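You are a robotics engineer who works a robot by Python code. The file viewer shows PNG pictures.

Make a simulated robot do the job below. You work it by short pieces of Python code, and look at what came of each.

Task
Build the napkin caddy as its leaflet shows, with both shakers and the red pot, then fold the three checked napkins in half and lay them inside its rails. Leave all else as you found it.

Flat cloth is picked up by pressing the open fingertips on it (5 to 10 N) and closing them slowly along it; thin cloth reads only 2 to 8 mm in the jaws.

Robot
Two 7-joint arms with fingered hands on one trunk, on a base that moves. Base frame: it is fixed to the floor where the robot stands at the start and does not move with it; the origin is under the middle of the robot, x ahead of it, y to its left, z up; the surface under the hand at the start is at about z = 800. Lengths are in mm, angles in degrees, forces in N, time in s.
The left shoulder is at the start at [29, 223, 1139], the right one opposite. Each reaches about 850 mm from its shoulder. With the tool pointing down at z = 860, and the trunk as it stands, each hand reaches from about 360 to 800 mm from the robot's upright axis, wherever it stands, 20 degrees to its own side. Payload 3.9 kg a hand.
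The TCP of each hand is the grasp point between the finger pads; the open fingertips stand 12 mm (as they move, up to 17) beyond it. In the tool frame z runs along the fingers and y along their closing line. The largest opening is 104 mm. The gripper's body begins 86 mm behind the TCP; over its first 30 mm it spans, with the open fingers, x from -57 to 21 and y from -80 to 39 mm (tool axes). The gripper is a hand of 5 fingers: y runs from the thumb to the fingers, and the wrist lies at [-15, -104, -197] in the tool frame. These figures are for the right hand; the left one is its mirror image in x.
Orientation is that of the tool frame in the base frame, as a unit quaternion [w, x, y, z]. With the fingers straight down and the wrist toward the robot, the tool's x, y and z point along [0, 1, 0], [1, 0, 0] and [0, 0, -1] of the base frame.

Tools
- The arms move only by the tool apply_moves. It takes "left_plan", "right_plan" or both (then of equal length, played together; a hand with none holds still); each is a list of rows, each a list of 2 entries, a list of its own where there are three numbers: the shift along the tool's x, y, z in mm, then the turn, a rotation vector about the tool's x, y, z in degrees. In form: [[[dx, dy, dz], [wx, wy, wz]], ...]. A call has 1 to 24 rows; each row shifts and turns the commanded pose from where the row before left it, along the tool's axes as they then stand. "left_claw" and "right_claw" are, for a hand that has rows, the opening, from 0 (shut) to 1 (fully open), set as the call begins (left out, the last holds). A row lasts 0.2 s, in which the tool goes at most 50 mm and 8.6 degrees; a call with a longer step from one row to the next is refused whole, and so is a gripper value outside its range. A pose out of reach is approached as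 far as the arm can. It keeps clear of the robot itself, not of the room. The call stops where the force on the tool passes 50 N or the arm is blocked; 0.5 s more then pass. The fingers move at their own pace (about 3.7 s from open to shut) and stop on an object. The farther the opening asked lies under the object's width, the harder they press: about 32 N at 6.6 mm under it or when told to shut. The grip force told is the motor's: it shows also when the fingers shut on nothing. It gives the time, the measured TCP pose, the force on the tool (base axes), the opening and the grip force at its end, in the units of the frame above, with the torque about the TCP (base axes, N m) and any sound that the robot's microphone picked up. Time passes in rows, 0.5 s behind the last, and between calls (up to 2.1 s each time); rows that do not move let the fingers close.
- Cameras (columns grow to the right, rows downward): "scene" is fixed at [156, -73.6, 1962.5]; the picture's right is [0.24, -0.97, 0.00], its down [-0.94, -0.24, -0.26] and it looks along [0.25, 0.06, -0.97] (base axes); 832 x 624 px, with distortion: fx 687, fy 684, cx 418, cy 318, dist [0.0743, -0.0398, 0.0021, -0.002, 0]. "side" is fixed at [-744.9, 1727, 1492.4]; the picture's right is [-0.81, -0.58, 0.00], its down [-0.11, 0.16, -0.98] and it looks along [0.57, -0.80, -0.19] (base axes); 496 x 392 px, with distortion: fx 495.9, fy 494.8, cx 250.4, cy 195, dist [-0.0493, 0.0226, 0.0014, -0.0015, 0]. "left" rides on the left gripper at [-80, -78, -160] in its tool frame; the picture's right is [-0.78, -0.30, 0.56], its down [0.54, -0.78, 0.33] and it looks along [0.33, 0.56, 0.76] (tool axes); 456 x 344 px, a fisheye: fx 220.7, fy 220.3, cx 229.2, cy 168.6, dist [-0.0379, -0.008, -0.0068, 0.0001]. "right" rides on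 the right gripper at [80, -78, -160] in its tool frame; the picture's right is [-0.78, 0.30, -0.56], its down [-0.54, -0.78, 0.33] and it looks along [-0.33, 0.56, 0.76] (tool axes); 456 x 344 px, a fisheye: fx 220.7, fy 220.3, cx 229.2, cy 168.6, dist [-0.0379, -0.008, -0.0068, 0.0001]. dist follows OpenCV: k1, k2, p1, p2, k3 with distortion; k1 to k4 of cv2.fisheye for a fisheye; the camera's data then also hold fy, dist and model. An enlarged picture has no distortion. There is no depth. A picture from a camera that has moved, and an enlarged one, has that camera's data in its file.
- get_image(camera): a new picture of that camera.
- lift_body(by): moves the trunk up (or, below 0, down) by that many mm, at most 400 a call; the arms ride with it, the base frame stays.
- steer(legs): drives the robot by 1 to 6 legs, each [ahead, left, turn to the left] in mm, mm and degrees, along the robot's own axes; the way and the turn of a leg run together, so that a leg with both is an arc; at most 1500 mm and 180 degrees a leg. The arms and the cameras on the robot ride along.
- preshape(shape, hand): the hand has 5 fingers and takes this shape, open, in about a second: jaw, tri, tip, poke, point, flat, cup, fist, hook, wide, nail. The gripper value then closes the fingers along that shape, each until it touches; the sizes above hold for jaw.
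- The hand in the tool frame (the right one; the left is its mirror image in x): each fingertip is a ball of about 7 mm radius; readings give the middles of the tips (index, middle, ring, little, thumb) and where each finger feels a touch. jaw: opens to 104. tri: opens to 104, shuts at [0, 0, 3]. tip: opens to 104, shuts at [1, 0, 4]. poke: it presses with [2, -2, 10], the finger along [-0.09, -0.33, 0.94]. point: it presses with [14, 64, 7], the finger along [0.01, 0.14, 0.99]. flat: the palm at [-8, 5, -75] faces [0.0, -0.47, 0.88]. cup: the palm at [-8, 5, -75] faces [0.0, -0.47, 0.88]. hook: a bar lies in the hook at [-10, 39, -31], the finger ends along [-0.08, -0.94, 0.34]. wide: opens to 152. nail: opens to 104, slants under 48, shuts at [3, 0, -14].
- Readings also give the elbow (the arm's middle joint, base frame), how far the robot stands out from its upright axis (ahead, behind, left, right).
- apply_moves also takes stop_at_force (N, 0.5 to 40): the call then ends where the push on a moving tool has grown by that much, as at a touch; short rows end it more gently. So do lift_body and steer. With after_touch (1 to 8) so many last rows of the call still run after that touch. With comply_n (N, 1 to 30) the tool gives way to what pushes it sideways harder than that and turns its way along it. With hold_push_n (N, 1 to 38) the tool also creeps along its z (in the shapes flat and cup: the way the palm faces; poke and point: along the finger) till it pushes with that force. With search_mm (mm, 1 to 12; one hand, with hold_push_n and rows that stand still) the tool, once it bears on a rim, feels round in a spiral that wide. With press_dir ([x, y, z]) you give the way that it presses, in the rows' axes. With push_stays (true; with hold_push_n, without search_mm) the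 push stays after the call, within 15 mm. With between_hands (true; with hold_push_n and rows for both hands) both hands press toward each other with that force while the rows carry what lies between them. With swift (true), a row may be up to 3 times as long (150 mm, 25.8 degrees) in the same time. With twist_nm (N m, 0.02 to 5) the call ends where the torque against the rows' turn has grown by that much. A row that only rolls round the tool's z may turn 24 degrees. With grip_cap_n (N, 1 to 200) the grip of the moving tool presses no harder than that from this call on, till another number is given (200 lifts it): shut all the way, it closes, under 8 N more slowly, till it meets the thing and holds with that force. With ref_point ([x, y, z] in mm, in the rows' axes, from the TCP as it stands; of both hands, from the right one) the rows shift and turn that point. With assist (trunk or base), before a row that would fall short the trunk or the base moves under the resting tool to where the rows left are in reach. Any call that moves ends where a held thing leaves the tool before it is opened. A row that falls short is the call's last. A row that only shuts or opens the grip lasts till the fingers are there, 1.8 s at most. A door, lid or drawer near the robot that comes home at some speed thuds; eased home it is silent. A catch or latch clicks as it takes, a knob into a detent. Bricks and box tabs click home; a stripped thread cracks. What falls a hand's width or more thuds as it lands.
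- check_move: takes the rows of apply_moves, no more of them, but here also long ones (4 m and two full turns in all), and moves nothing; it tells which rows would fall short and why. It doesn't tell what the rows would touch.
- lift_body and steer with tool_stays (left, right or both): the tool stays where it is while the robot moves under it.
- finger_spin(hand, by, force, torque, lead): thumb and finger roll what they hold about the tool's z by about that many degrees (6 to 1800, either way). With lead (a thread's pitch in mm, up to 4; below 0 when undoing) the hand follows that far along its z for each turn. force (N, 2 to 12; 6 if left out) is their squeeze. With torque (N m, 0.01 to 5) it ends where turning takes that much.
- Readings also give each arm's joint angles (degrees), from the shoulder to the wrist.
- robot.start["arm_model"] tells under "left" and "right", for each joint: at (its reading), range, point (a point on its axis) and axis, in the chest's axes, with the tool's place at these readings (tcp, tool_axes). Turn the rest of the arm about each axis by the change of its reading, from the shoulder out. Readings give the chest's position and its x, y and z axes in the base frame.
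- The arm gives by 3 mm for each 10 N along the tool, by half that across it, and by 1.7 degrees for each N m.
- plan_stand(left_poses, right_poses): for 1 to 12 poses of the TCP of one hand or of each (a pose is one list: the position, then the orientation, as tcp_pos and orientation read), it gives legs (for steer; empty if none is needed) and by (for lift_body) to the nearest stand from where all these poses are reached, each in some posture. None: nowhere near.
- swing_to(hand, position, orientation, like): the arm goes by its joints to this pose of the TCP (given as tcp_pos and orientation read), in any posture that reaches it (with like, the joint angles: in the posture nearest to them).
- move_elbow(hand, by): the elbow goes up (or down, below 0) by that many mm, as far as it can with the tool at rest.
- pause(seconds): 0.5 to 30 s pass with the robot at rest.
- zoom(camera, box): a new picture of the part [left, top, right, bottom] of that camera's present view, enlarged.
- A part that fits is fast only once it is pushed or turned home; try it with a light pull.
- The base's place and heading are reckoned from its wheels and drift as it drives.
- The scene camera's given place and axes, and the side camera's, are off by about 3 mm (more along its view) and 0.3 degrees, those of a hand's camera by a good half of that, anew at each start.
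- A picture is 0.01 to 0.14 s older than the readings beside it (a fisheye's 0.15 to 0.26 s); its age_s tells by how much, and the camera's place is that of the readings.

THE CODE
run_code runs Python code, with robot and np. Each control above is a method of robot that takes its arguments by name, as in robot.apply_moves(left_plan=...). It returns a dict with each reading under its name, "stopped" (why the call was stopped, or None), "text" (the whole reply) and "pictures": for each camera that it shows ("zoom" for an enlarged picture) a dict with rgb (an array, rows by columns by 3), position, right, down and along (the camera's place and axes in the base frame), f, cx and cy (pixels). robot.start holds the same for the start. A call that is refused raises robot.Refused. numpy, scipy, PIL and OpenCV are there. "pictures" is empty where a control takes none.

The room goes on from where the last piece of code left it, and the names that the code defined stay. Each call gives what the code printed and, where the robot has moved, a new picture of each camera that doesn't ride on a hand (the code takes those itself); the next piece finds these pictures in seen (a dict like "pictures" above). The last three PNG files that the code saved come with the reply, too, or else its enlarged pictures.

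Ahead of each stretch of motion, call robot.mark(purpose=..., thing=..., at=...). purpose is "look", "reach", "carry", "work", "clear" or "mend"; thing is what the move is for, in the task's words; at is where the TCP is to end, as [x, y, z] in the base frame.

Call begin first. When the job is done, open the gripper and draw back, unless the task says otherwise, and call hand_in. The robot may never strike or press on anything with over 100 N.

Request:
begin()

```text
The code runs in /workdir/runs/start0.
time: 0.0
left_tcp_pos: [420.6, 116.4, 1055.9]
left_orientation: [-0.001, 0.707, 0.707, -0.001]
left_wrist_force: [0.0, 0.0, 0.0]
left_wrist_torque: [0.0, 0.0, 0.0]
left_opening: 103.8
left_gripper_force: 0.2
left_shape: jaw
left_fingertips: [[-6.3, 58.5, 3.6], [10.6, 58.9, 4.7], [27.7, 60.2, -0.7], [42.9, 57.2, -19.5], [0.4, -59.4, 2.2]]
left_joint angles: [104.8, 41.8, -77.8, 126.2, 71.2, -96.7, 81.2]
left_elbow: [281.0, 427.0, 1192.0]
right_tcp_pos: [452.8, -301.4, 978.6]
right_orientation: [-0.001, 0.708, 0.706, 0.001]
right_wrist_force: [0.0, 0.0, 0.0]
right_wrist_torque: [0.0, 0.0, 0.0]
right_opening: 103.8
right_gripper_force: 0.1
right_shape: jaw
right_fingertips: [[6.1, 58.0, 3.1], [-11.0, 58.8, 4.3], [-27.8, 58.9, -1.0], [-42.4, 56.4, -19.1], [-0.1, -58.9, 2.4]]
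right_joint angles: [66.0, 70.2, -50.1, 123.6, 62.0, -81.5, 48.3]
right_elbow: [146.0, -526.0, 1092.0]
trunk travel left (down, up): [-257.0, 135.0]
robot x, y, heading: [0.3, 0.5, 0.2]
stands out: [530.0, 390.0, 500.0, 600.0]
chest position: [-9.6, -0.9, 1141.4]
chest axes: [[0.9977, 0.0001, -0.0676], [0.0, 1.0, 0.0008], [0.0676, -0.0008, 0.9977]]
at 0 s; pictures: scene, side
```

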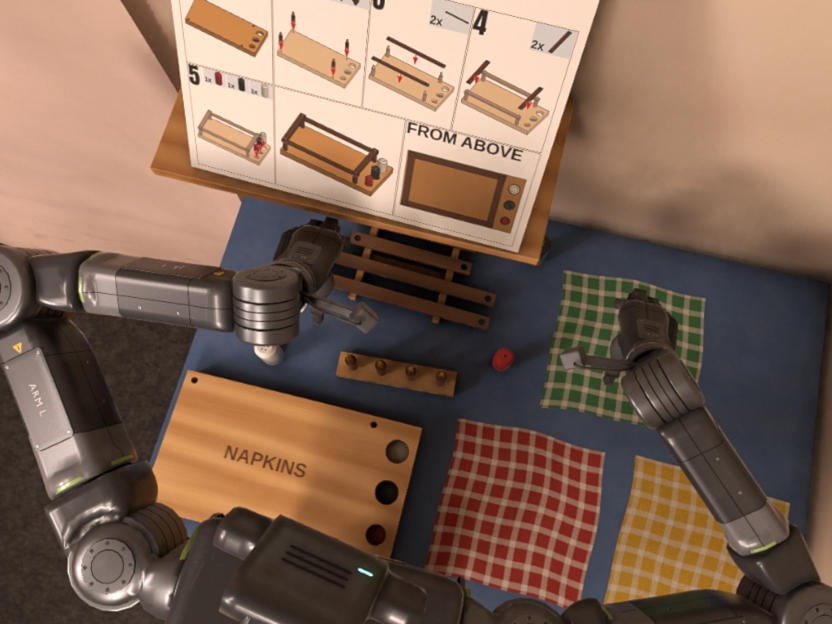

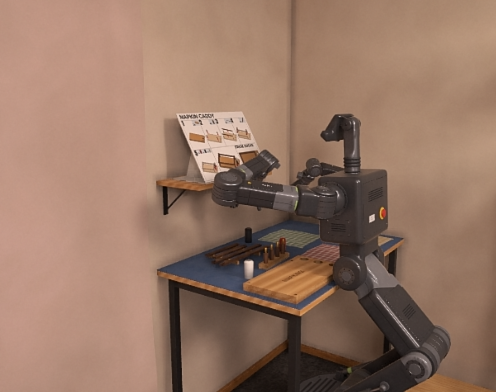

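```python
from PIL import Image
import cv2, json
def save(p,name,scale=1):
    im=Image.fromarray(np.asarray(p['rgb']).astype('uint8'))
    if scale!=1: im=im.resize((int(im.width*scale),int(im.height*scale)),Image.LANCZOS)
    im.save(name)
print(robot.start.keys())
print(robot.start['arm_model'])
for k,p in robot.start['pictures'].items(): print(k,{a:b for a,b in p.items() if a!='rgb'})
z=robot.zoom(camera='scene',box=[170,0,390,165]); save(z['pictures']['zoom'],'a.png');print({a:b for a,b in z['pictures']['zoom'].items() if a!='rgb'})
z=robot.zoom(camera='scene',box=[370,0,610,180]); save(z['pictures']['zoom'],'b.png')
z=robot.zoom(camera='scene',box=[270,90,550,260]); save(z['pictures']['zoom'],'c.png')
```

```text
dict_keys(['stopped', 'text', 'time', 'left_tcp_pos', 'left_orientation', 'left_wrist_force', 'left_wrist_torque', 'left_opening', 'left_gripper_force', 'left_shape', 'left_fingertips', 'left_joint angles', 'left_elbow', 'right_tcp_pos', 'right_orientation', 'right_wrist_force', 'right_wrist_torque', 'right_opening', 'right_gripper_force', 'right_shape', 'right_fingertips', 'right_joint angles', 'right_elbow', 'trunk travel left (down, up)', 'robot x, y, heading', 'stands out', 'chest position', 'chest axes', 'pictures', 'arm_model'])
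{'left': {'at': [104.77, 41.83, -77.78, 126.24, 71.19, -96.67, 81.23], 'range': [[-66.0, 170.0], [-23.0, 147.0], [-147.0, 147.0], [2.0, 144.0], [-164.0, 164.0], [-115.0, 115.0], [-172.0, 172.0]], 'point': [[39.0, 154.4, 0.4], [39.0, 224.0, 0.4], [109.8, 289.5, 19.1], [286.5, 427.9, 70.1], [308.6, 335.1, 95.7], [316.6, 133.3, 134.3], [352.5, 133.2, 92.7]], 'axis': [[-0.0001, -1.0, 0.0008], [-0.2559, 0.0008, 0.9667], [-0.7204, -0.667, -0.1901], [0.3866, -0.1585, -0.9085], [-0.0385, 0.9815, -0.1876], [-0.7476, -0.1529, -0.6463], [-0.654, 0.0006, 0.7565]], 'slides': [False, False, False, False, False, False, False], 'tcp': [434.0, 118.1, -55.5], 'tool_axes': [[0.0, 1.0, -0.0008], [0.9977, 0.0, 0.0671], [0.0671, -0.0008, -0.9977]]}, 'right': {'at': [66.04, 70.21, -50.06, 123.65, 61.95, -81.54, 48.31], 'range': [[-66.0, 170.0], [-23.0, 147.0], [-147.0, 147.0], [2.0, 144.0], [-164.0, 164.0], [-115.0, 115.0], [-172.0, 172.0]], 'point': [[38.9, -152.6, 0.7], [38.9, -222.1, 0.7], [69.4, -314.6, -12.7], [158.7, -525.2, -38.1], [231.6, -466.6, -6.1], [353.7, -315.0, 59.9], [389.8, -314.9, 18.3]], 'axis': [[-0.0001, -1.0, 0.0008], [-0.4053, -0.0007, -0.9142], [0.3094, -0.9411, -0.1365], [-0.2415, -0.2166, 0.9459], [0.5942, 0.7377, 0.3206], [0.5636, -0.6662, 0.4884], [0.655, 0.0002, -0.7556]], 'slides': [False, False, False, False, False, False, False], 'tcp': [471.4, -299.9, -129.8], 'tool_axes': [[0.001, 1.0, 0.0012], [0.9977, -0.0011, 0.0684], [0.0684, 0.0011, -0.9977]]}}
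scene {'position': array([ 156. ,  -73.6, 1962.5]), 'right': array([ 0.2448, -0.9696,  0.    ]), 'down': array([-0.9369, -0.2366, -0.2576]), 'along': array([ 0.2497,  0.0631, -0.9663]), 'f': 687.0, 'cx': 418.0, 'cy': 318.0, 'fy': 684.0, 'dist': array([ 0.0743, -0.0398,  0.0021, -0.002 ,  0.    ]), 'model': 'radial', 'age_s': 0.074}
right {'position': array([ 374.8, -222. , 1139.1]), 'right': array([ 0.2955, -0.7774,  0.5554]), 'down': array([-0.777 , -0.5337, -0.3338]), 'along': array([ 0.5558, -0.3329, -0.7617]), 'f': 220.7, 'cx': 229.2, 'cy': 168.6, 'fy': 220.3, 'dist': array([-0.0379, -0.008 , -0.0068,  0.0001]), 'model': 'fisheye', 'age_s': 0.23}
left {'position': array([ 342.1,   35.9, 1216.7]), 'right': array([-0.296 , -0.7763, -0.5566]), 'down': array([-0.7774,  0.5344, -0.3317]), 'along': array([ 0.5549,  0.3345, -0.7617]), 'f': 220.7, 'cx': 229.2, 'cy': 168.6, 'fy': 220.3, 'dist': array([-0.0379, -0.008 , -0.0068,  0.0001]), 'model': 'fisheye', 'age_s': 0.177}
side {'position': array([-744.9, 1727. , 1492.4]), 'right': array([-0.8144, -0.5804,  0.    ]), 'down': array([-0.1121,  0.1574, -0.9812]), 'along': array([ 0.5694, -0.799 , -0.1932]), 'f': 495.9, 'cx': 250.4, 'cy': 195.0, 'fy': 494.8, 'dist': array([-0.0493,  0.0226,  0.0014, -0.0015,  0.    ]), 'model': 'radial', 'age_s': 0.101}
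{'position': array([ 156. ,  -73.6, 1962.5]), 'right': array([ 0.2448, -0.9696,  0.    ]), 'down': array([-0.9369, -0.2366, -0.2576]), 'along': array([ 0.2497,  0.0631, -0.9663]), 'f': 2629.4, 'cx': 936.6, 'cy': 1209.0, 'age_s': 0.074}
at 0 s; pictures: a.png, b.png, c.png
```

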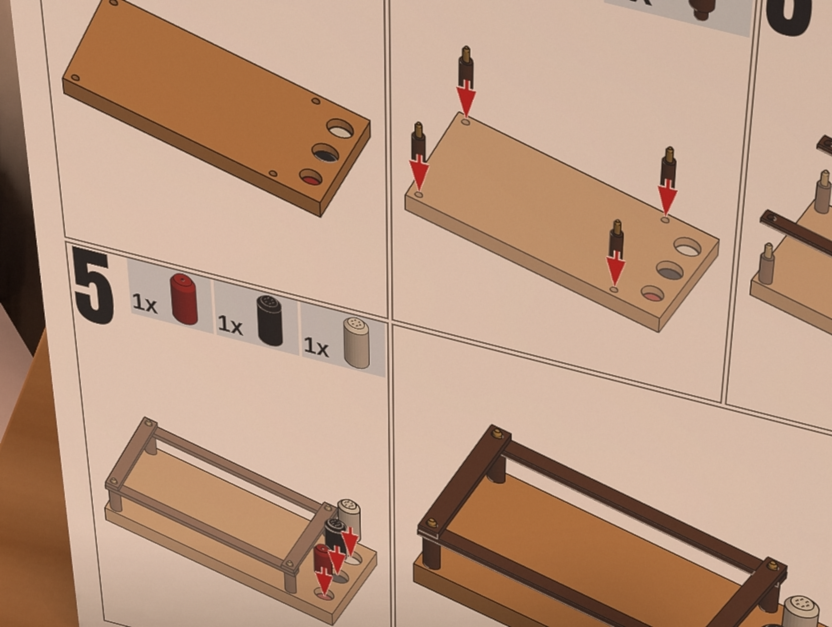

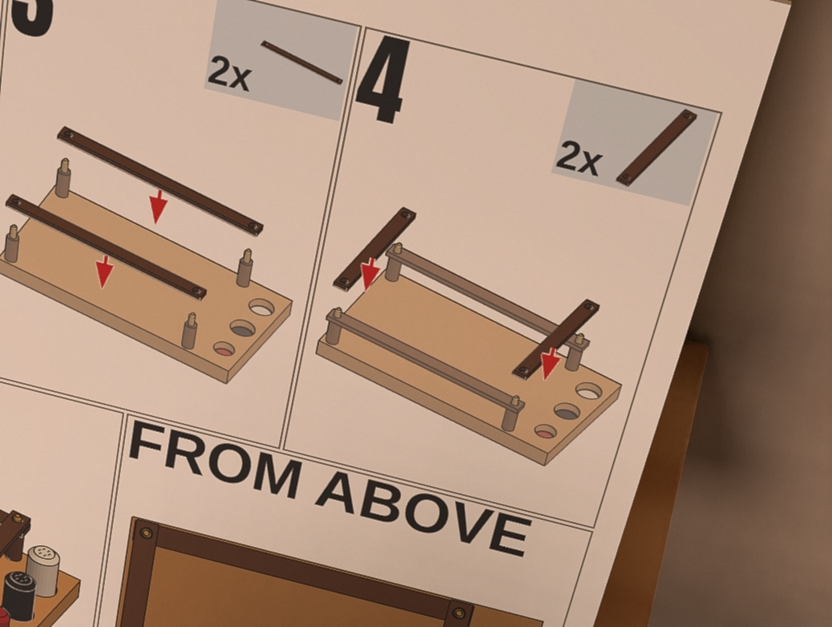

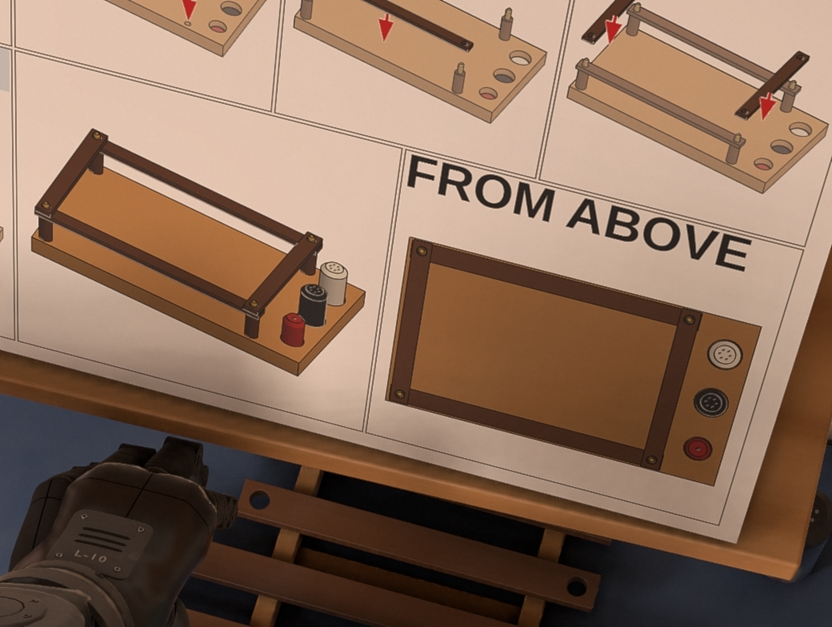

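```python
z=robot.zoom(camera='scene',box=[300,205,530,377]); save(z['pictures']['zoom'],'a.png')
z=robot.zoom(camera='side',box=[160,100,280,200]); save(z['pictures']['zoom'],'b.png')
z=robot.zoom(camera='side',box=[190,210,330,315]); save(z['pictures']['zoom'],'c.png')
```

```text
at 0 s; pictures: a.png, b.png, c.png
```

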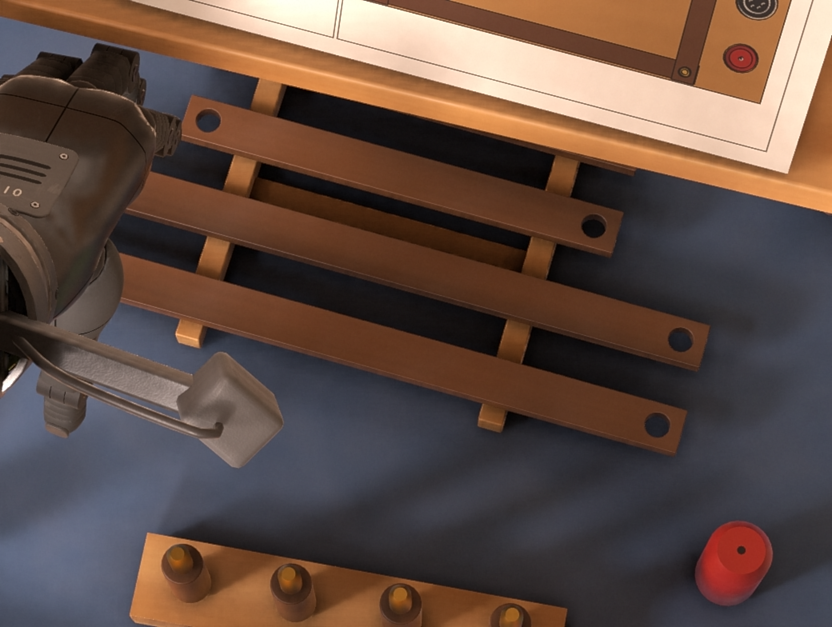

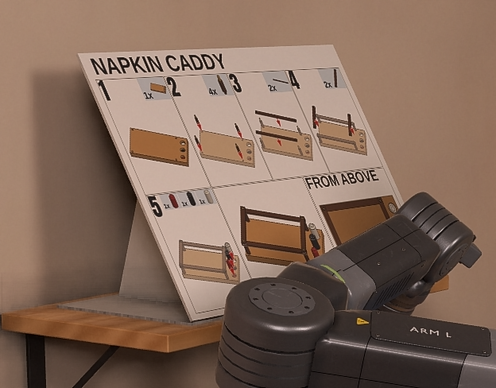

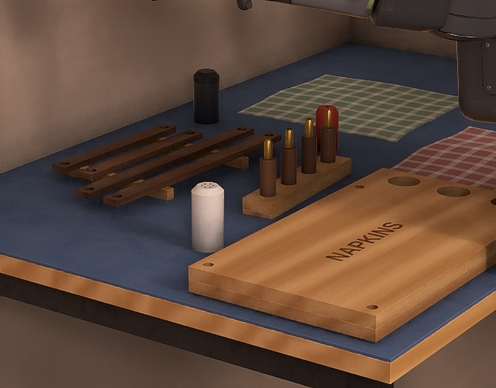

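```python
save(robot.start['pictures']['left'],'a.png',2);save(robot.start['pictures']['right'],'b.png',2)
z=robot.zoom(camera='scene',box=[140,330,480,585]); save(z['pictures']['zoom'],'c.png')
```

```text
at 0 s; pictures: a.png, b.png, c.png
```

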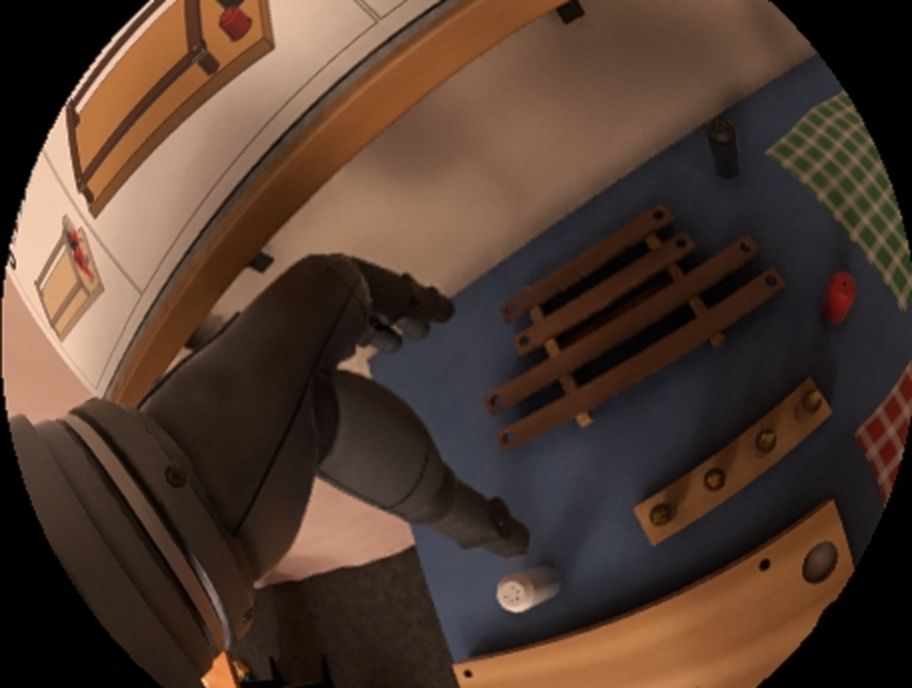

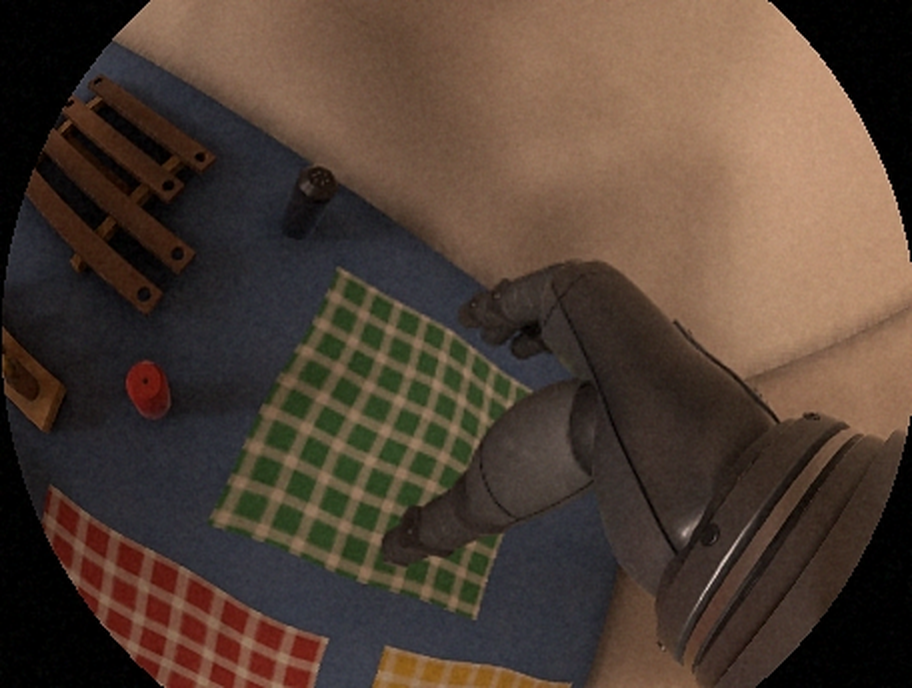

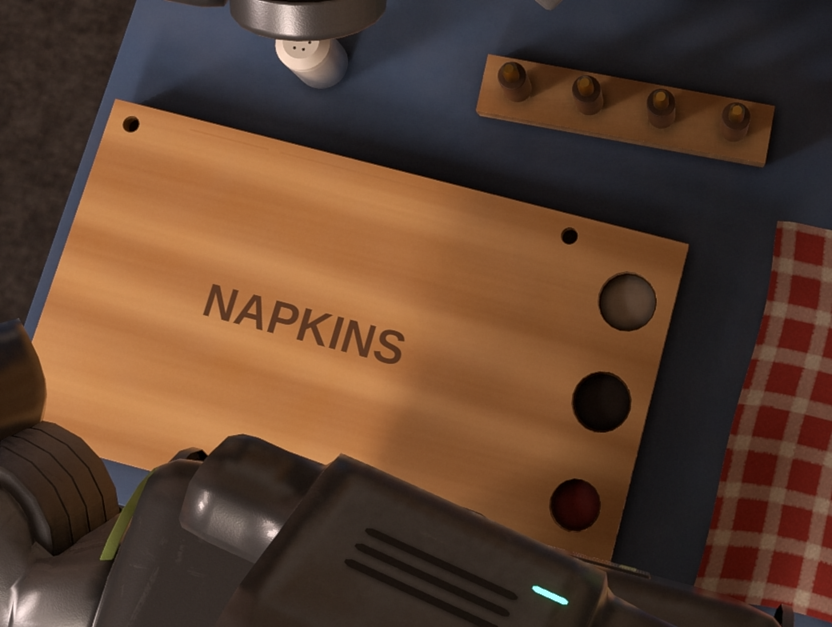

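```python
from scipy.spatial.transform import Rotation as Rot
def ray(p,u,v):
    f=p['f'];fy=p.get('fy',f)
    K=np.array([[f,0,p['cx']],[0,fy,p['cy']],[0,0,1.]])
    pt=np.array([[[u,v]]],float)
    m=p.get('model')
    if m=='fisheye': x,y=cv2.fisheye.undistortPoints(pt,K,np.array(p['dist'],float))[0,0]
    elif m=='radial': x,y=cv2.undistortPoints(pt,K,np.array(p['dist'],float))[0,0]
    else: x,y=(u-p['cx'])/f,(v-p['cy'])/fy
    d=x*np.array(p['right'])+y*np.array(p['down'])+np.array(p['along'])
    return np.array(p['position'],float),d/np.linalg.norm(d)
def onz(p,u,v,z):
    o,d=ray(p,u,v); return o+d*(z-o[2])/d[2]
def proj(p,X):
    X=np.atleast_2d(np.array(X,float))-p['position']
    C=np.stack([X@p['right'],X@p['down'],X@p['along']],1)
    f=p['f'];fy=p.get('fy',f)
    K=np.array([[f,0,p['cx']],[0,fy,p['cy']],[0,0,1.]])
    m=p.get('model')
    if m=='fisheye': r=cv2.fisheye.projectPoints(C[None],np.zeros(3),np.zeros(3),K,np.array(p['dist'],float))[0][0]
    elif m=='radial': r=cv2.projectPoints(C,np.zeros(3),np.zeros(3),K,np.array(p['dist'],float))[0][:,0]
    else: r=np.stack([f*C[:,0]/C[:,2]+p['cx'],fy*C[:,1]/C[:,2]+p['cy']],1)
    return r
def tri(*obs):
    A=np.zeros((3,3));b=np.zeros(3);R=[]
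    for p,u,v in obs:
        o,d=ray(p,u,v);M=np.eye(3)-np.outer(d,d);A+=M;b+=M@o;R.append((o,M))
    X=np.linalg.solve(A,b)
    return X.round(1),[round(float(np.linalg.norm(M@(X-o))),1) for o,M in R]
def zm(cam,box,name=None,scale=1):
    p=robot.zoom(camera=cam,box=box)['pictures']['zoom']
    if name: save(p,name,scale)
    return p
np.set_printoptions(precision=1,suppress=True)
S0=robot.start['pictures']
zp=zm('scene',[330,320,470,425],'a.png')
zs=zm('side',[240,225,320,288],'b.png',2)
zl=zm('left',[300,170,440,300],'c.png',2)
```

```text
at 0 s; pictures: a.png, b.png, c.png
```

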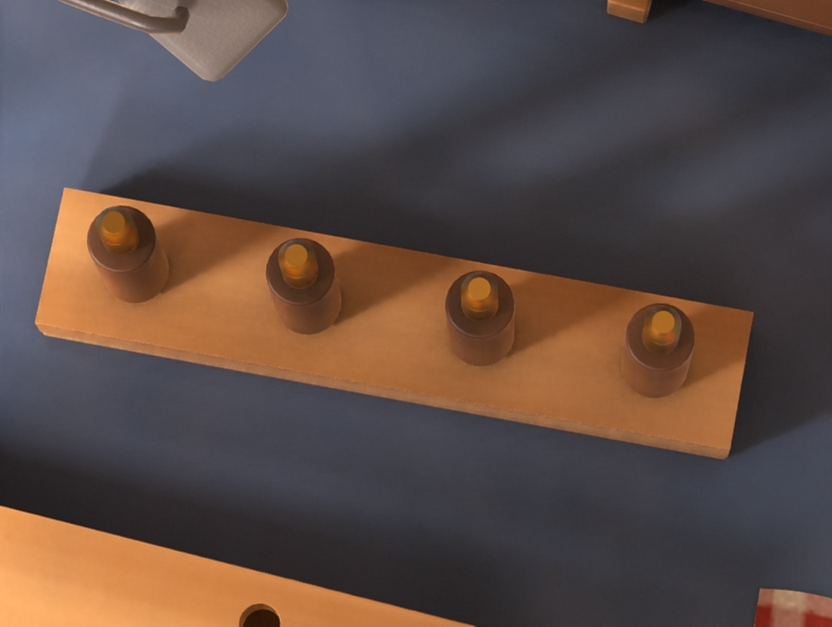

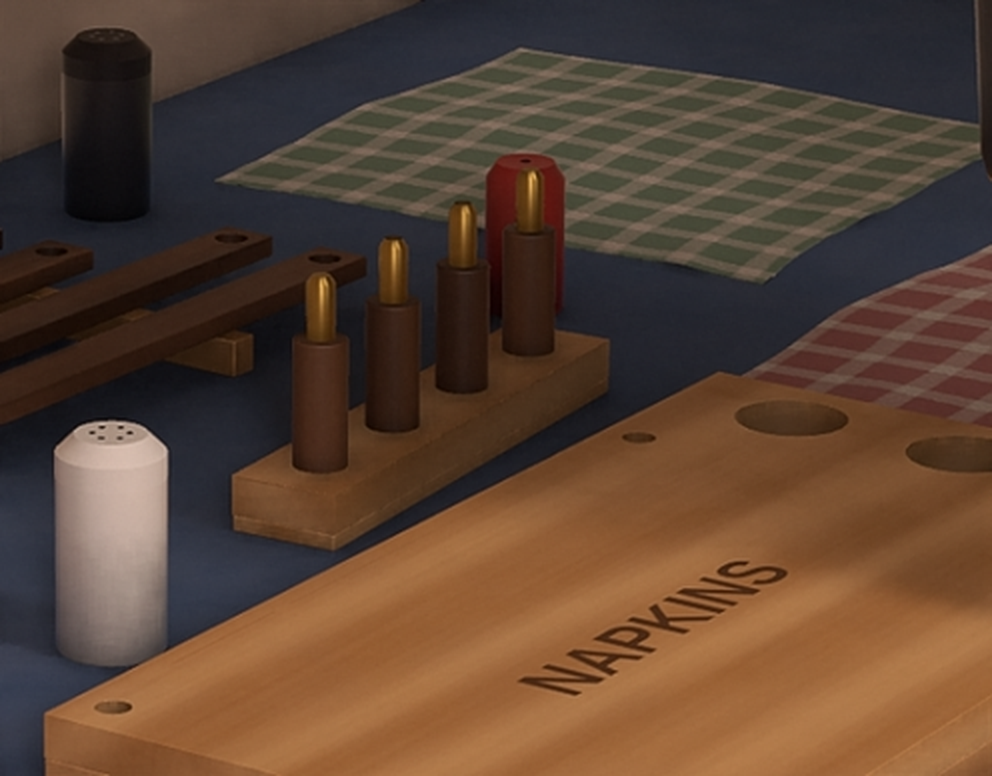

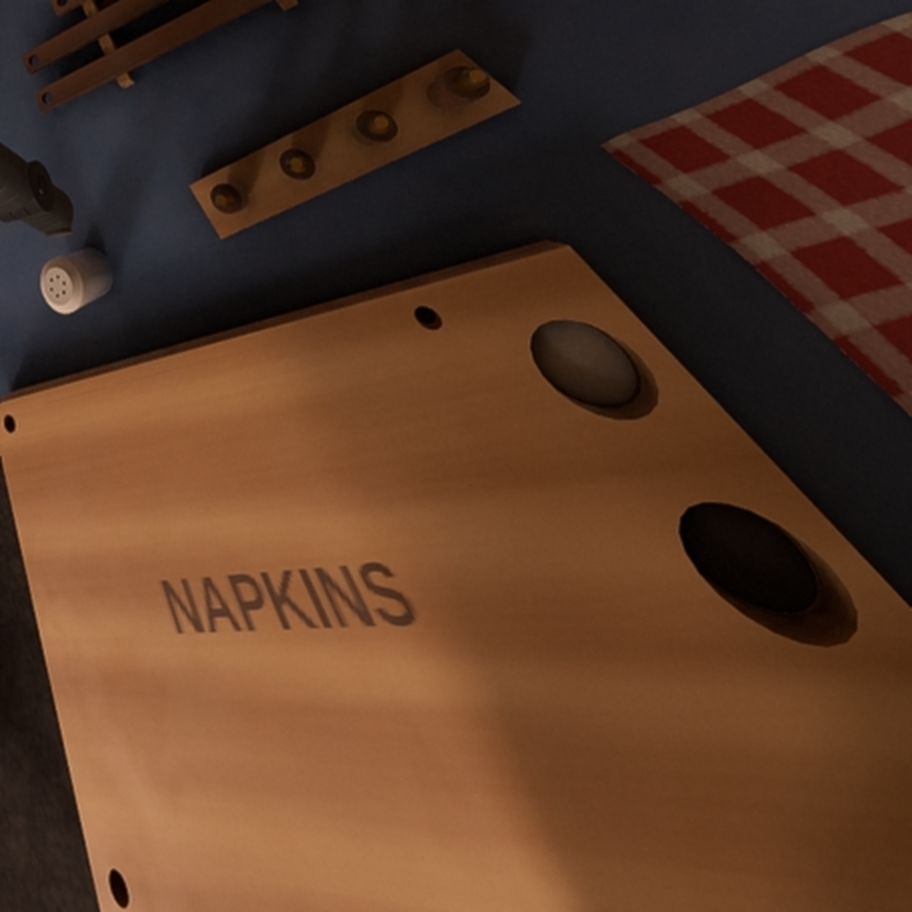

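```python
for (a,b),(c,d),(e,f) in zip([(113,221),(296,255),(479,289),(663,322)],[(320,273),(393,237),(462,202),(530,169)],[(225,199),(297,164),(382,125),(477,79)]):
    print('pin top',tri((zp,a,b),(zs,c/2,d/2)),tri((zp,a,b),(zl,e/2,f/2)),tri((zp,a,b),(zs,c/2,d/2),(zl,e/2,f/2)))
for (a,b),(c,d) in zip([(122,238),(300,271),(480,304),(660,336)],[(320,340),(393,302),(462,263),(530,231)]):
    print('shoulder',tri((zp,a,b),(zs,c/2,d/2)))
for (a,b),(c,d) in zip([(135,268),(308,300),(482,332),(656,363)],[(320,464),(393,424),(462,386),(528,348)]):
    print('foot',tri((zp,a,b),(zs,c/2,d/2)))
zb=zm('scene',[140,330,480,585])
print('hole FL',tri((zb,131,124),(zs,113/2,707/2)),tri((zb,131,124),(zl,10/2,423/2)))
print('hole FR',tri((zb,569,236),(zs,639/2,437/2)),tri((zb,569,236),(zl,428/2,318/2)))
print('corner FR',tri((zb,688,244),(zs,720/2,372/2)),tri((zb,688,244),(zl,568/2,245/2)))
print('corner FL',tri((zb,115,100),(zs,45/2,713/2)))
print('white pocket',tri((zb,627,301),(zs,791/2,417/2)))
print('green corner',tri((S0['scene'],565,270),(zs,217/2,181/2)),tri((S0['scene'],541,405),(zs,769/2,281/2)))
print('red pot top',tri((S0['scene'],505,357),(zs,525/2,161/2)))
print('black top',tri((S0['right'],317/2,181/2),(zs,106/2,36/2),(S0['left'],722/2,128/2)))
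print('white top',tri((zl,57/2,287/2),(zs,111/2,433/2)))
```

```text
pin top (array([345.2,  87.8, 884.4]), [0.1, 0.1]) (array([350.5,  89.9, 853.5]), [2.4, 2.4]) (array([347.4,  85.4, 883.1]), [3.3, 0.5, 3.3])
pin top (array([348.3,  37.7, 884.1]), [0.2, 0.2]) (array([352.2,  37.2, 869.3]), [2.4, 2.4]) (array([350.4,  36.3, 883.3]), [2.5, 0.8, 2.9])
pin top (array([351.6, -12.1, 884. ]), [0.4, 0.4]) (array([353.6, -13.4, 881.3]), [2.3, 2.3]) (array([353.3, -13.4, 883.4]), [2.2, 0.3, 2.4])
pin top (array([354.8, -62.1, 883.7]), [0.2, 0.2]) (array([356.7, -63.1, 884.1]), [2.2, 2.2]) (array([356.5, -63.3, 883.2]), [2.1, 0.6, 2.4])
shoulder (array([345.2,  87.6, 860.7]), [0.0, 0.0])
shoulder (array([348.3,  37.8, 860.8]), [0.0, 0.0])
shoulder (array([351.5, -12.2, 861.7]), [0.3, 0.3])
shoulder (array([354.8, -62.1, 860.6]), [0.1, 0.1])
foot (array([345. ,  87.9, 817. ]), [0.2, 0.2])
foot (array([348.2,  37.7, 816.9]), [0.3, 0.3])
foot (array([351.5, -12.4, 816.5]), [0.1, 0.1])
foot (array([355. , -62.3, 816.7]), [0.0, 0.0])
hole FL (array([255.6, 332.9, 827.3]), [0.0, 0.0]) (array([258. , 337.4, 818.5]), [2.0, 2.0])
hole FR (array([255.6,  26.6, 827.2]), [0.2, 0.2]) (array([257.3,  25.7, 815. ]), [2.1, 2.1])
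corner FR (array([269.6, -51.4, 826.8]), [0.2, 0.2]) (array([272.1, -53.4, 822.3]), [2.9, 2.9])
corner FL (array([268.7, 348.8, 827.4]), [0.2, 0.2])
white pocket (array([223.9, -21.4, 827.3]), [0.2, 0.2])
green corner (array([ 607.9, -230.4,  796.2]), [0.3, 0.3]) (array([ 357.7, -238. ,  797.3]), [2.4, 2.4])
red pot top (array([ 413.7, -155.7,  854.6]), [1.0, 1.0])
black top (array([ 623.3, -174.7,  868. ]), [1.5, 1.2, 2.5])
white top (array([335.2, 226.7, 868.7]), [2.3, 2.3])
at 0 s; pictures: 012_zoom.png
```

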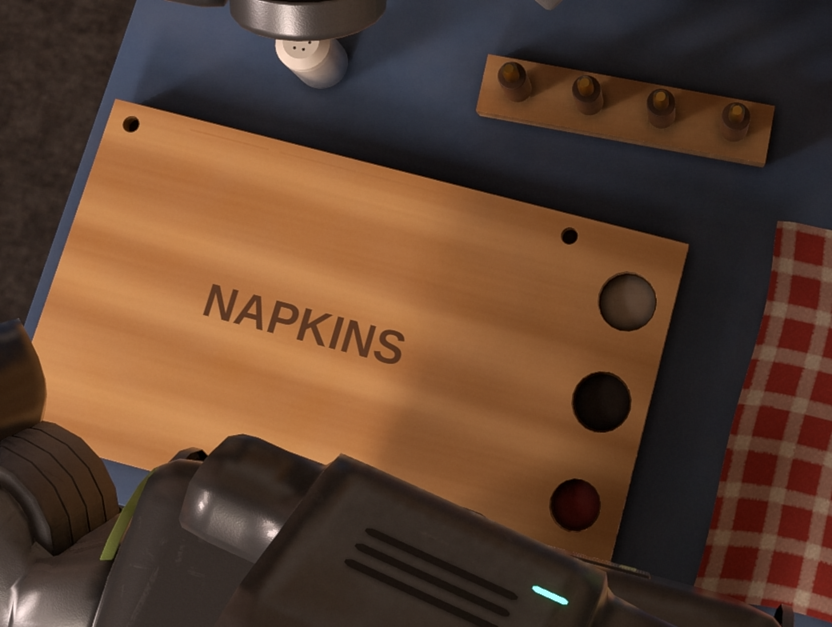

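```python
sc=S0['scene'];sd=S0['side']
z1=zm('side',[150,165,230,228],'a.png',2)
z2=zm('side',[195,225,275,288],'b.png',2)
z3=zm('side',[240,250,350,335],'c.png',2)
```

```text
at 0 s; pictures: a.png, b.png, c.png
```

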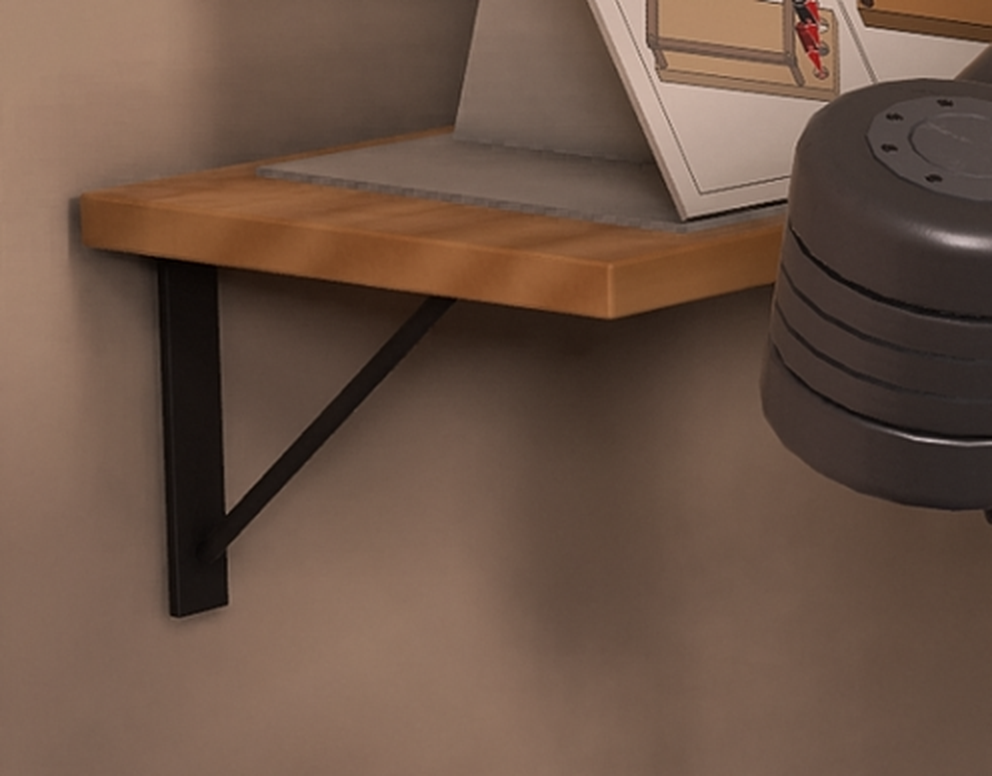

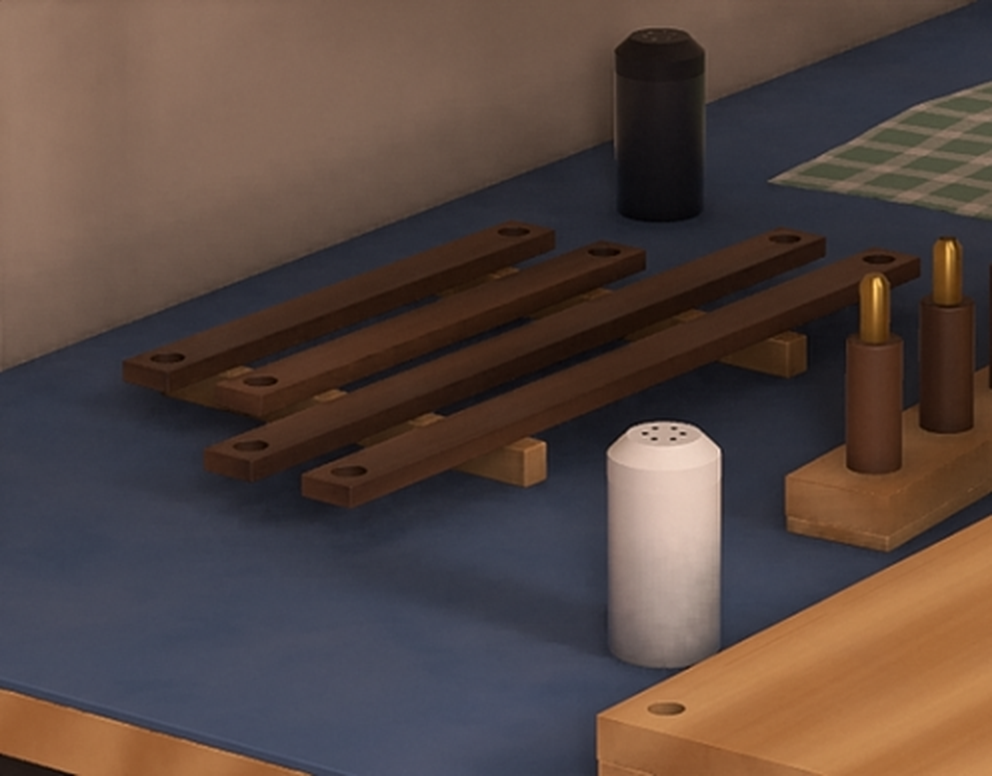

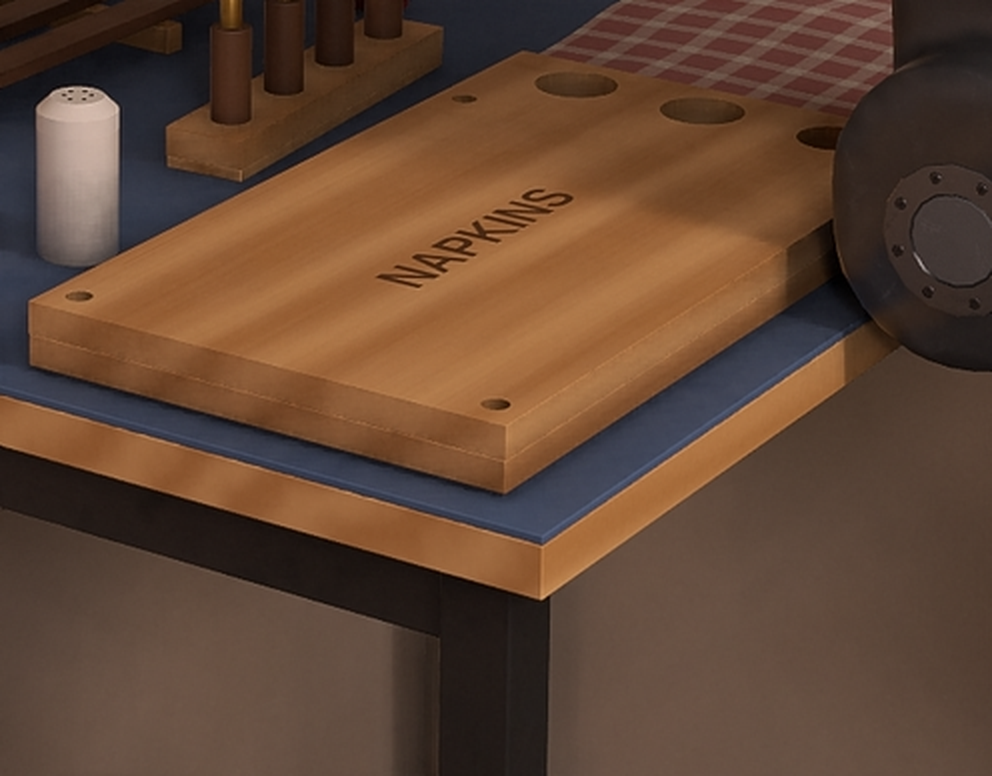

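```python
zr=zm('scene',[300,205,530,377])
print('shelf corner top',tri((sc,151,167),(z1,610/2,264/2)), 'bottom', )
o,d=ray(z1,610/2,319/2); X=tri((sc,151,167),(z1,610/2,264/2))[0]; t=((X-o)[:2]@d[:2])/(d[:2]@d[:2]); print(o+t*d)
print('shelf right front',onz(sc,541,260,X[2]))
print('L1 right hole',tri((zr,657,425),(z2,878/2,259/2)))
print('L2 right hole',tri((zr,680,339),(z2,784/2,239/2)))
print('S1 right hole',tri((zr,593,226),(z2,603/2,251/2)))
print('S1 left hole',tri((zr,208,120),(z2,260/2,381/2)))
for n,(u,v) in dict(L1l=(349,470),L2l=(250,445),S2l=(167,357),S2r=(513,231)).items(): print(n,onz(z2,u/2,v/2,822))
print('NL hole',onz(z3,495/2,404/2,827.3), 'NL corner',onz(z3,505/2,424/2,827.3),'table corner',onz(z3,543/2,541/2,797))
for n,(u,v) in dict(white=(627,301),black=(601,402),red=(575,504)).items(): print(n,onz(zb,u,v,827.3))
print('red napkin',[onz(sc,u,v,797) for u,v in [(458,420),(605,452),(583,600),(427,568)]])
print('green napkin',[onz(sc,u,v,797) for u,v in [(565,270),(705,297),(690,430),(541,405)]])
print('yellow napkin',[onz(sc,u,v,797) for u,v in [(636,456),(789,502),(606,600)]])
print('table',[onz(sc,u,v,797) for u,v in [(243,198),(827,282),(803,540),(152,455)]])
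```

```text
shelf corner top (array([ 470.9,  351.5, 1166. ]), [0.5, 0.5]) bottom
[ 470.8  351.4 1148.7]
shelf right front [ 470.4 -149.7 1166. ]
L1 right hole (array([ 472.3, -106.7,  818.4]), [0.2, 0.2])
L2 right hole (array([ 516.4, -108. ,  818.2]), [0.1, 0.1])
S1 right hole (array([562. , -54.4, 818.6]), [0.2, 0.2])
S1 left hole (array([569. , 141.3, 818.4]), [0.1, 0.1])
L1l [477.1 206.1 822. ]
L2l [520.6 205.4 822. ]
S2l [605.9 148.  822. ]
S2r [598.9 -46.4 822. ]
NL hole [ 60.3 331.8 827.3] NL corner [ 47.4 346.4 827.3] table corner [ 16.3 370.6 797. ]
white [223.8 -21.5 827.3]
black [157.4 -21.4 827.3]
red [ 92.3 -21.5 827.3]
red napkin [array([ 300.5, -106.6,  797. ]), array([ 309.6, -354.6,  797. ]), array([  77.3, -359.5,  797. ]), array([  61.7, -112.4,  797. ])]
green napkin [array([ 607.9, -230.1,  797. ]), array([ 618. , -476.2,  797. ]), array([ 380.6, -484.2,  797. ]), array([ 359.9, -236.9,  797. ])]
yellow napkin [array([ 316. , -404.9,  797. ]), array([ 306. , -651.9,  797. ]), array([  86.4, -394.1,  797. ])]
table [array([600.3, 368.5, 797. ]), array([ 696.8, -675.4,  797. ]), array([ 253.3, -678.6,  797. ]), array([123.7, 368.9, 797. ])]
at 0 s; pictures: 016_zoom.png
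```

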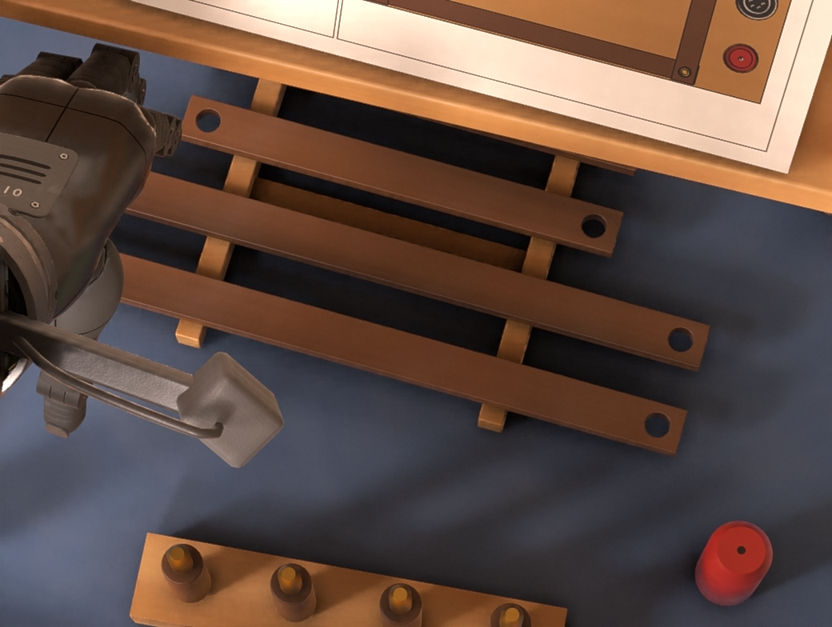

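```python
R0=np.array([[0,1,0],[1,0,0],[0,0,-1.]]).T
def Rz(a): return Rot.from_euler('z',a,degrees=True).as_matrix()
def Ry(a): return Rot.from_euler('y',a,degrees=True).as_matrix()
def Rx(a): return Rot.from_euler('x',a,degrees=True).as_matrix()
def Rd(yaw=0): return Rz(yaw)@R0
def q_of(R):
    x,y,z,w=Rot.from_matrix(R).as_quat(); return [w,x,y,z]
def R_of(q): return Rot.from_quat([q[1],q[2],q[3],q[0]]).as_matrix()
def P(x,y,z,yaw=0): return [float(x),float(y),float(z)]+[float(a) for a in q_of(Rd(yaw))]
def ps(L=None,R=None):
    kw={}
    if L: kw['left_poses']=L
    if R: kw['right_poses']=R
    try:
        r=robot.plan_stand(**kw); print(r['text'])
    except robot.Refused as e: print('ref',e)
Lp=[P(345,88,850),P(348,38,850),P(255,333,860),P(60,333,860),P(60,333,920)]
Rp=[P(355,-62,850),P(351,-12,850),P(255,27,860),P(60,27,860),P(60,27,920)]
ps(Lp,Rp)
ps([P(477,46,815),P(520,46,815),P(60,180,875),P(255,180,875),P(60,180,920)])
ps([P(565,43,815),P(608,48,815),P(158,333,885,-90)])
ps(None,[P(565,43,815),P(608,48,815),P(158,27,885,90)])
ps(None,[P(414,-156,840),P(623,-175,850),P(92,-21,860),P(157,-21,870)])
ps([P(608,48,815)])
ps([P(60,180,875)])
ps(None,[P(60,180,875)])
```

```text
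legs: [[-225.0, 0.0, 0.0], [0.0, 0.0, 15.0]]
by: 0.0
legs: [[-150.0, 0.0, 0.0], [0.0, 0.0, -90.0]]
by: 0.0
legs: []
by: -100.0
legs: [[0.0, 0.0, 15.0]]
by: 100.0
legs: [[300.0, 525.0, 0.0]]
by: -100.0
legs: []
by: -100.0
legs: [[-225.0, 150.0, 0.0]]
by: 0.0
legs: [[-150.0, 0.0, 0.0]]
by: 100.0
at 0 s; pictures: scene, side
```

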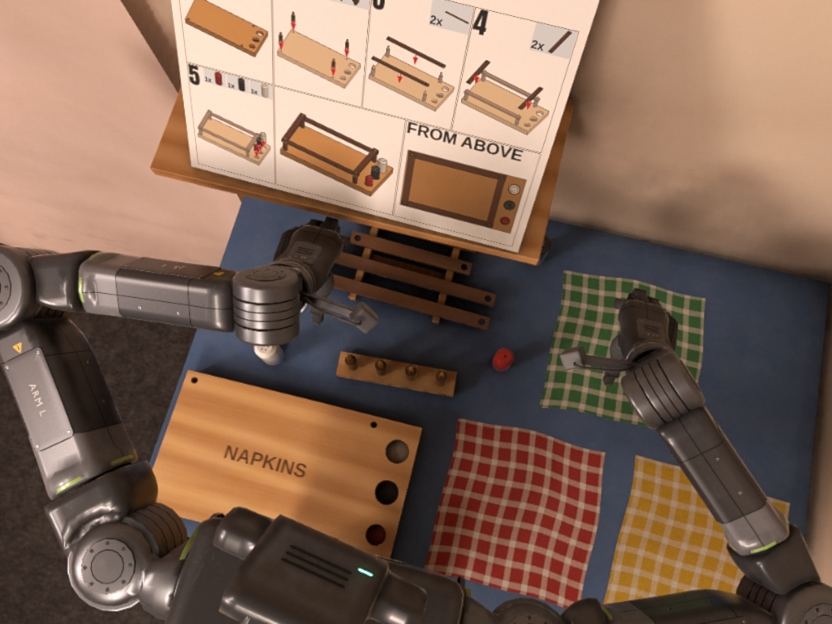

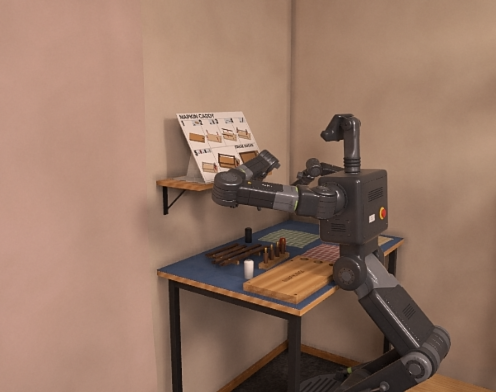

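```python
st=dict(robot.start)
def pose(h): return np.array(st[h+'_tcp_pos'],float),R_of(st[h+'_orientation'])
def row(A,B):
    return [[float(a) for a in A[1].T@(np.array(B[0],float)-A[0])],[float(a) for a in Rot.from_matrix(A[1].T@B[1]).as_rotvec(degrees=True)]]
def chk(h,poses,show=True):
    A=pose(h);rows=[]
    for B in poses:
        B=(np.array(B[0],float),B[1]);rows.append(row(A,B));A=B
    r=robot.check_move(**{h+'_plan':rows})
    if show: print(r['text'])
    return r
r=chk('right',[((400,-100,900),Rd(0)),((300,-100,870),Rd(0)),((250,-100,870),Rd(0)),((200,-100,870),Rd(0))])
print(r.keys())
r=chk('right',[((600,-100,900),Rd(0)),((700,-100,815),Rd(0)),((750,-100,815),Rd(0)),((800,-100,815),Rd(0))])
```

```text
right hand would fall short: row 2, 3, 4 (row 2: joint 4 at its end (1 is at the shoulder); short by 34.0 mm and 0.0 degrees; no clear posture reaches the last pose from here; it does with the base -71.0 mm ahead and -71.0 to the left; it does with the tool turned by [-21.0, 21.0, 0.0] degrees about the base axes; with assist the robot looks for a place from which the rows are in reach)
right fingertips at the last pose, as now bent (base frame): [[257.0, -94.0, 868.0], [258.0, -111.0, 867.0], [258.0, -128.0, 871.0], [256.0, -143.0, 890.0], [140.0, -100.0, 869.0]]
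dict_keys(['stopped', 'text', 'right hand would fall short', 'right fingertips at the last pose, as now bent (base frame)', 'pictures'])
right hand would fall short: row 3, 4 (row 3: the arm is stretched; short by 6.0 mm and 0.0 degrees; the last pose is in reach with the trunk moved by -250.0 mm; with assist the robot looks for a place from which the rows are in reach)
right fingertips at the last pose, as now bent (base frame): [[857.0, -93.0, 813.0], [858.0, -110.0, 812.0], [858.0, -127.0, 816.0], [856.0, -142.0, 835.0], [740.0, -99.0, 814.0]]
at 0 s; pictures: scene, side
```

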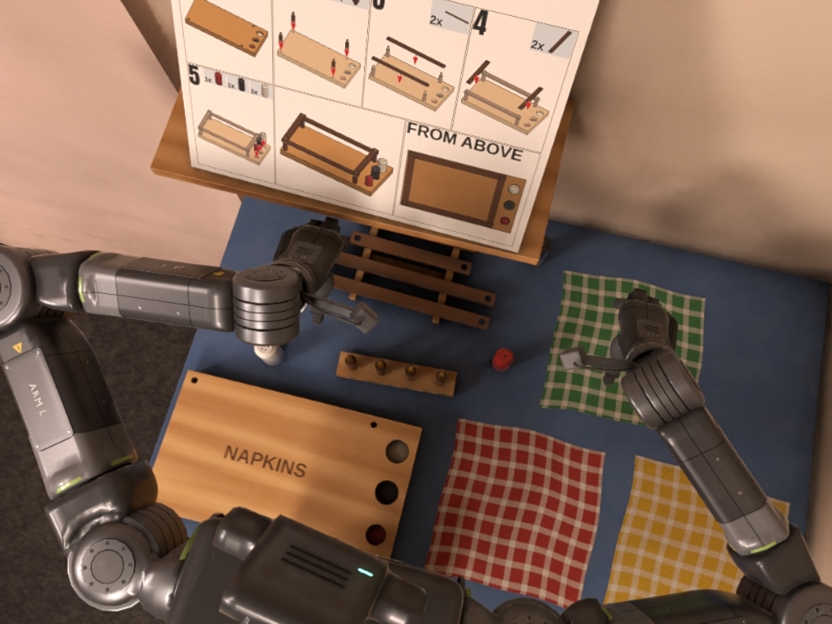

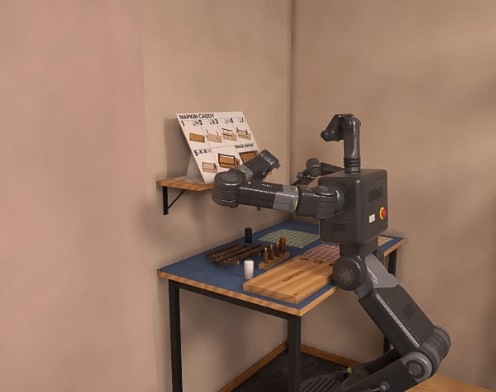

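```python
def okp(h,poses):
    r=chk(h,poses,False); t=r['text'].split('\n')[0]
    return 'would fall short' not in t, t
for h,s in (('right',-1),('left',1)):
  for y in (-100,0,100,200,300,400):
    line=''
    for x in (250,280,310,340,370,650,700,730,760):
        ok,t=okp(h,[((450,s*y,920),Rd(0)),((x,s*y,880 if x<500 else 815),Rd(0))])
        line+=f' {x}:{"Y" if ok else "-"}'
    print(h,s*y,line)
print(t)
```

```text
right 100  250:- 280:- 310:- 340:- 370:- 650:- 700:- 730:- 760:-
right 0  250:Y 280:Y 310:Y 340:Y 370:Y 650:Y 700:Y 730:- 760:-
right -100  250:- 280:- 310:- 340:Y 370:Y 650:Y 700:Y 730:Y 760:-
right -200  250:- 280:- 310:- 340:- 370:Y 650:Y 700:Y 730:Y 760:-
right -300  250:- 280:- 310:- 340:Y 370:Y 650:Y 700:Y 730:Y 760:-
right -400  250:Y 280:Y 310:Y 340:Y 370:Y 650:Y 700:Y 730:- 760:-
left -100  250:Y 280:Y 310:Y 340:Y 370:Y 650:Y 700:- 730:- 760:-
left 0  250:Y 280:Y 310:Y 340:Y 370:Y 650:Y 700:Y 730:- 760:-
left 100  250:- 280:- 310:- 340:Y 370:Y 650:Y 700:Y 730:Y 760:-
left 200  250:- 280:- 310:- 340:- 370:Y 650:Y 700:Y 730:Y 760:-
left 300  250:- 280:- 310:- 340:Y 370:Y 650:Y 700:Y 730:Y 760:-
left 400  250:Y 280:Y 310:Y 340:Y 370:Y 650:Y 700:Y 730:- 760:-
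left hand would fall short: row 2 (row 2: the arm is stretched; short by 38.0 mm and 0.0 degrees; the last pose is in reach with the trunk moved by -200.0 mm; with assist the robot looks for a place from which the rows are in reach)
at 0 s; pictures: scene, side
```

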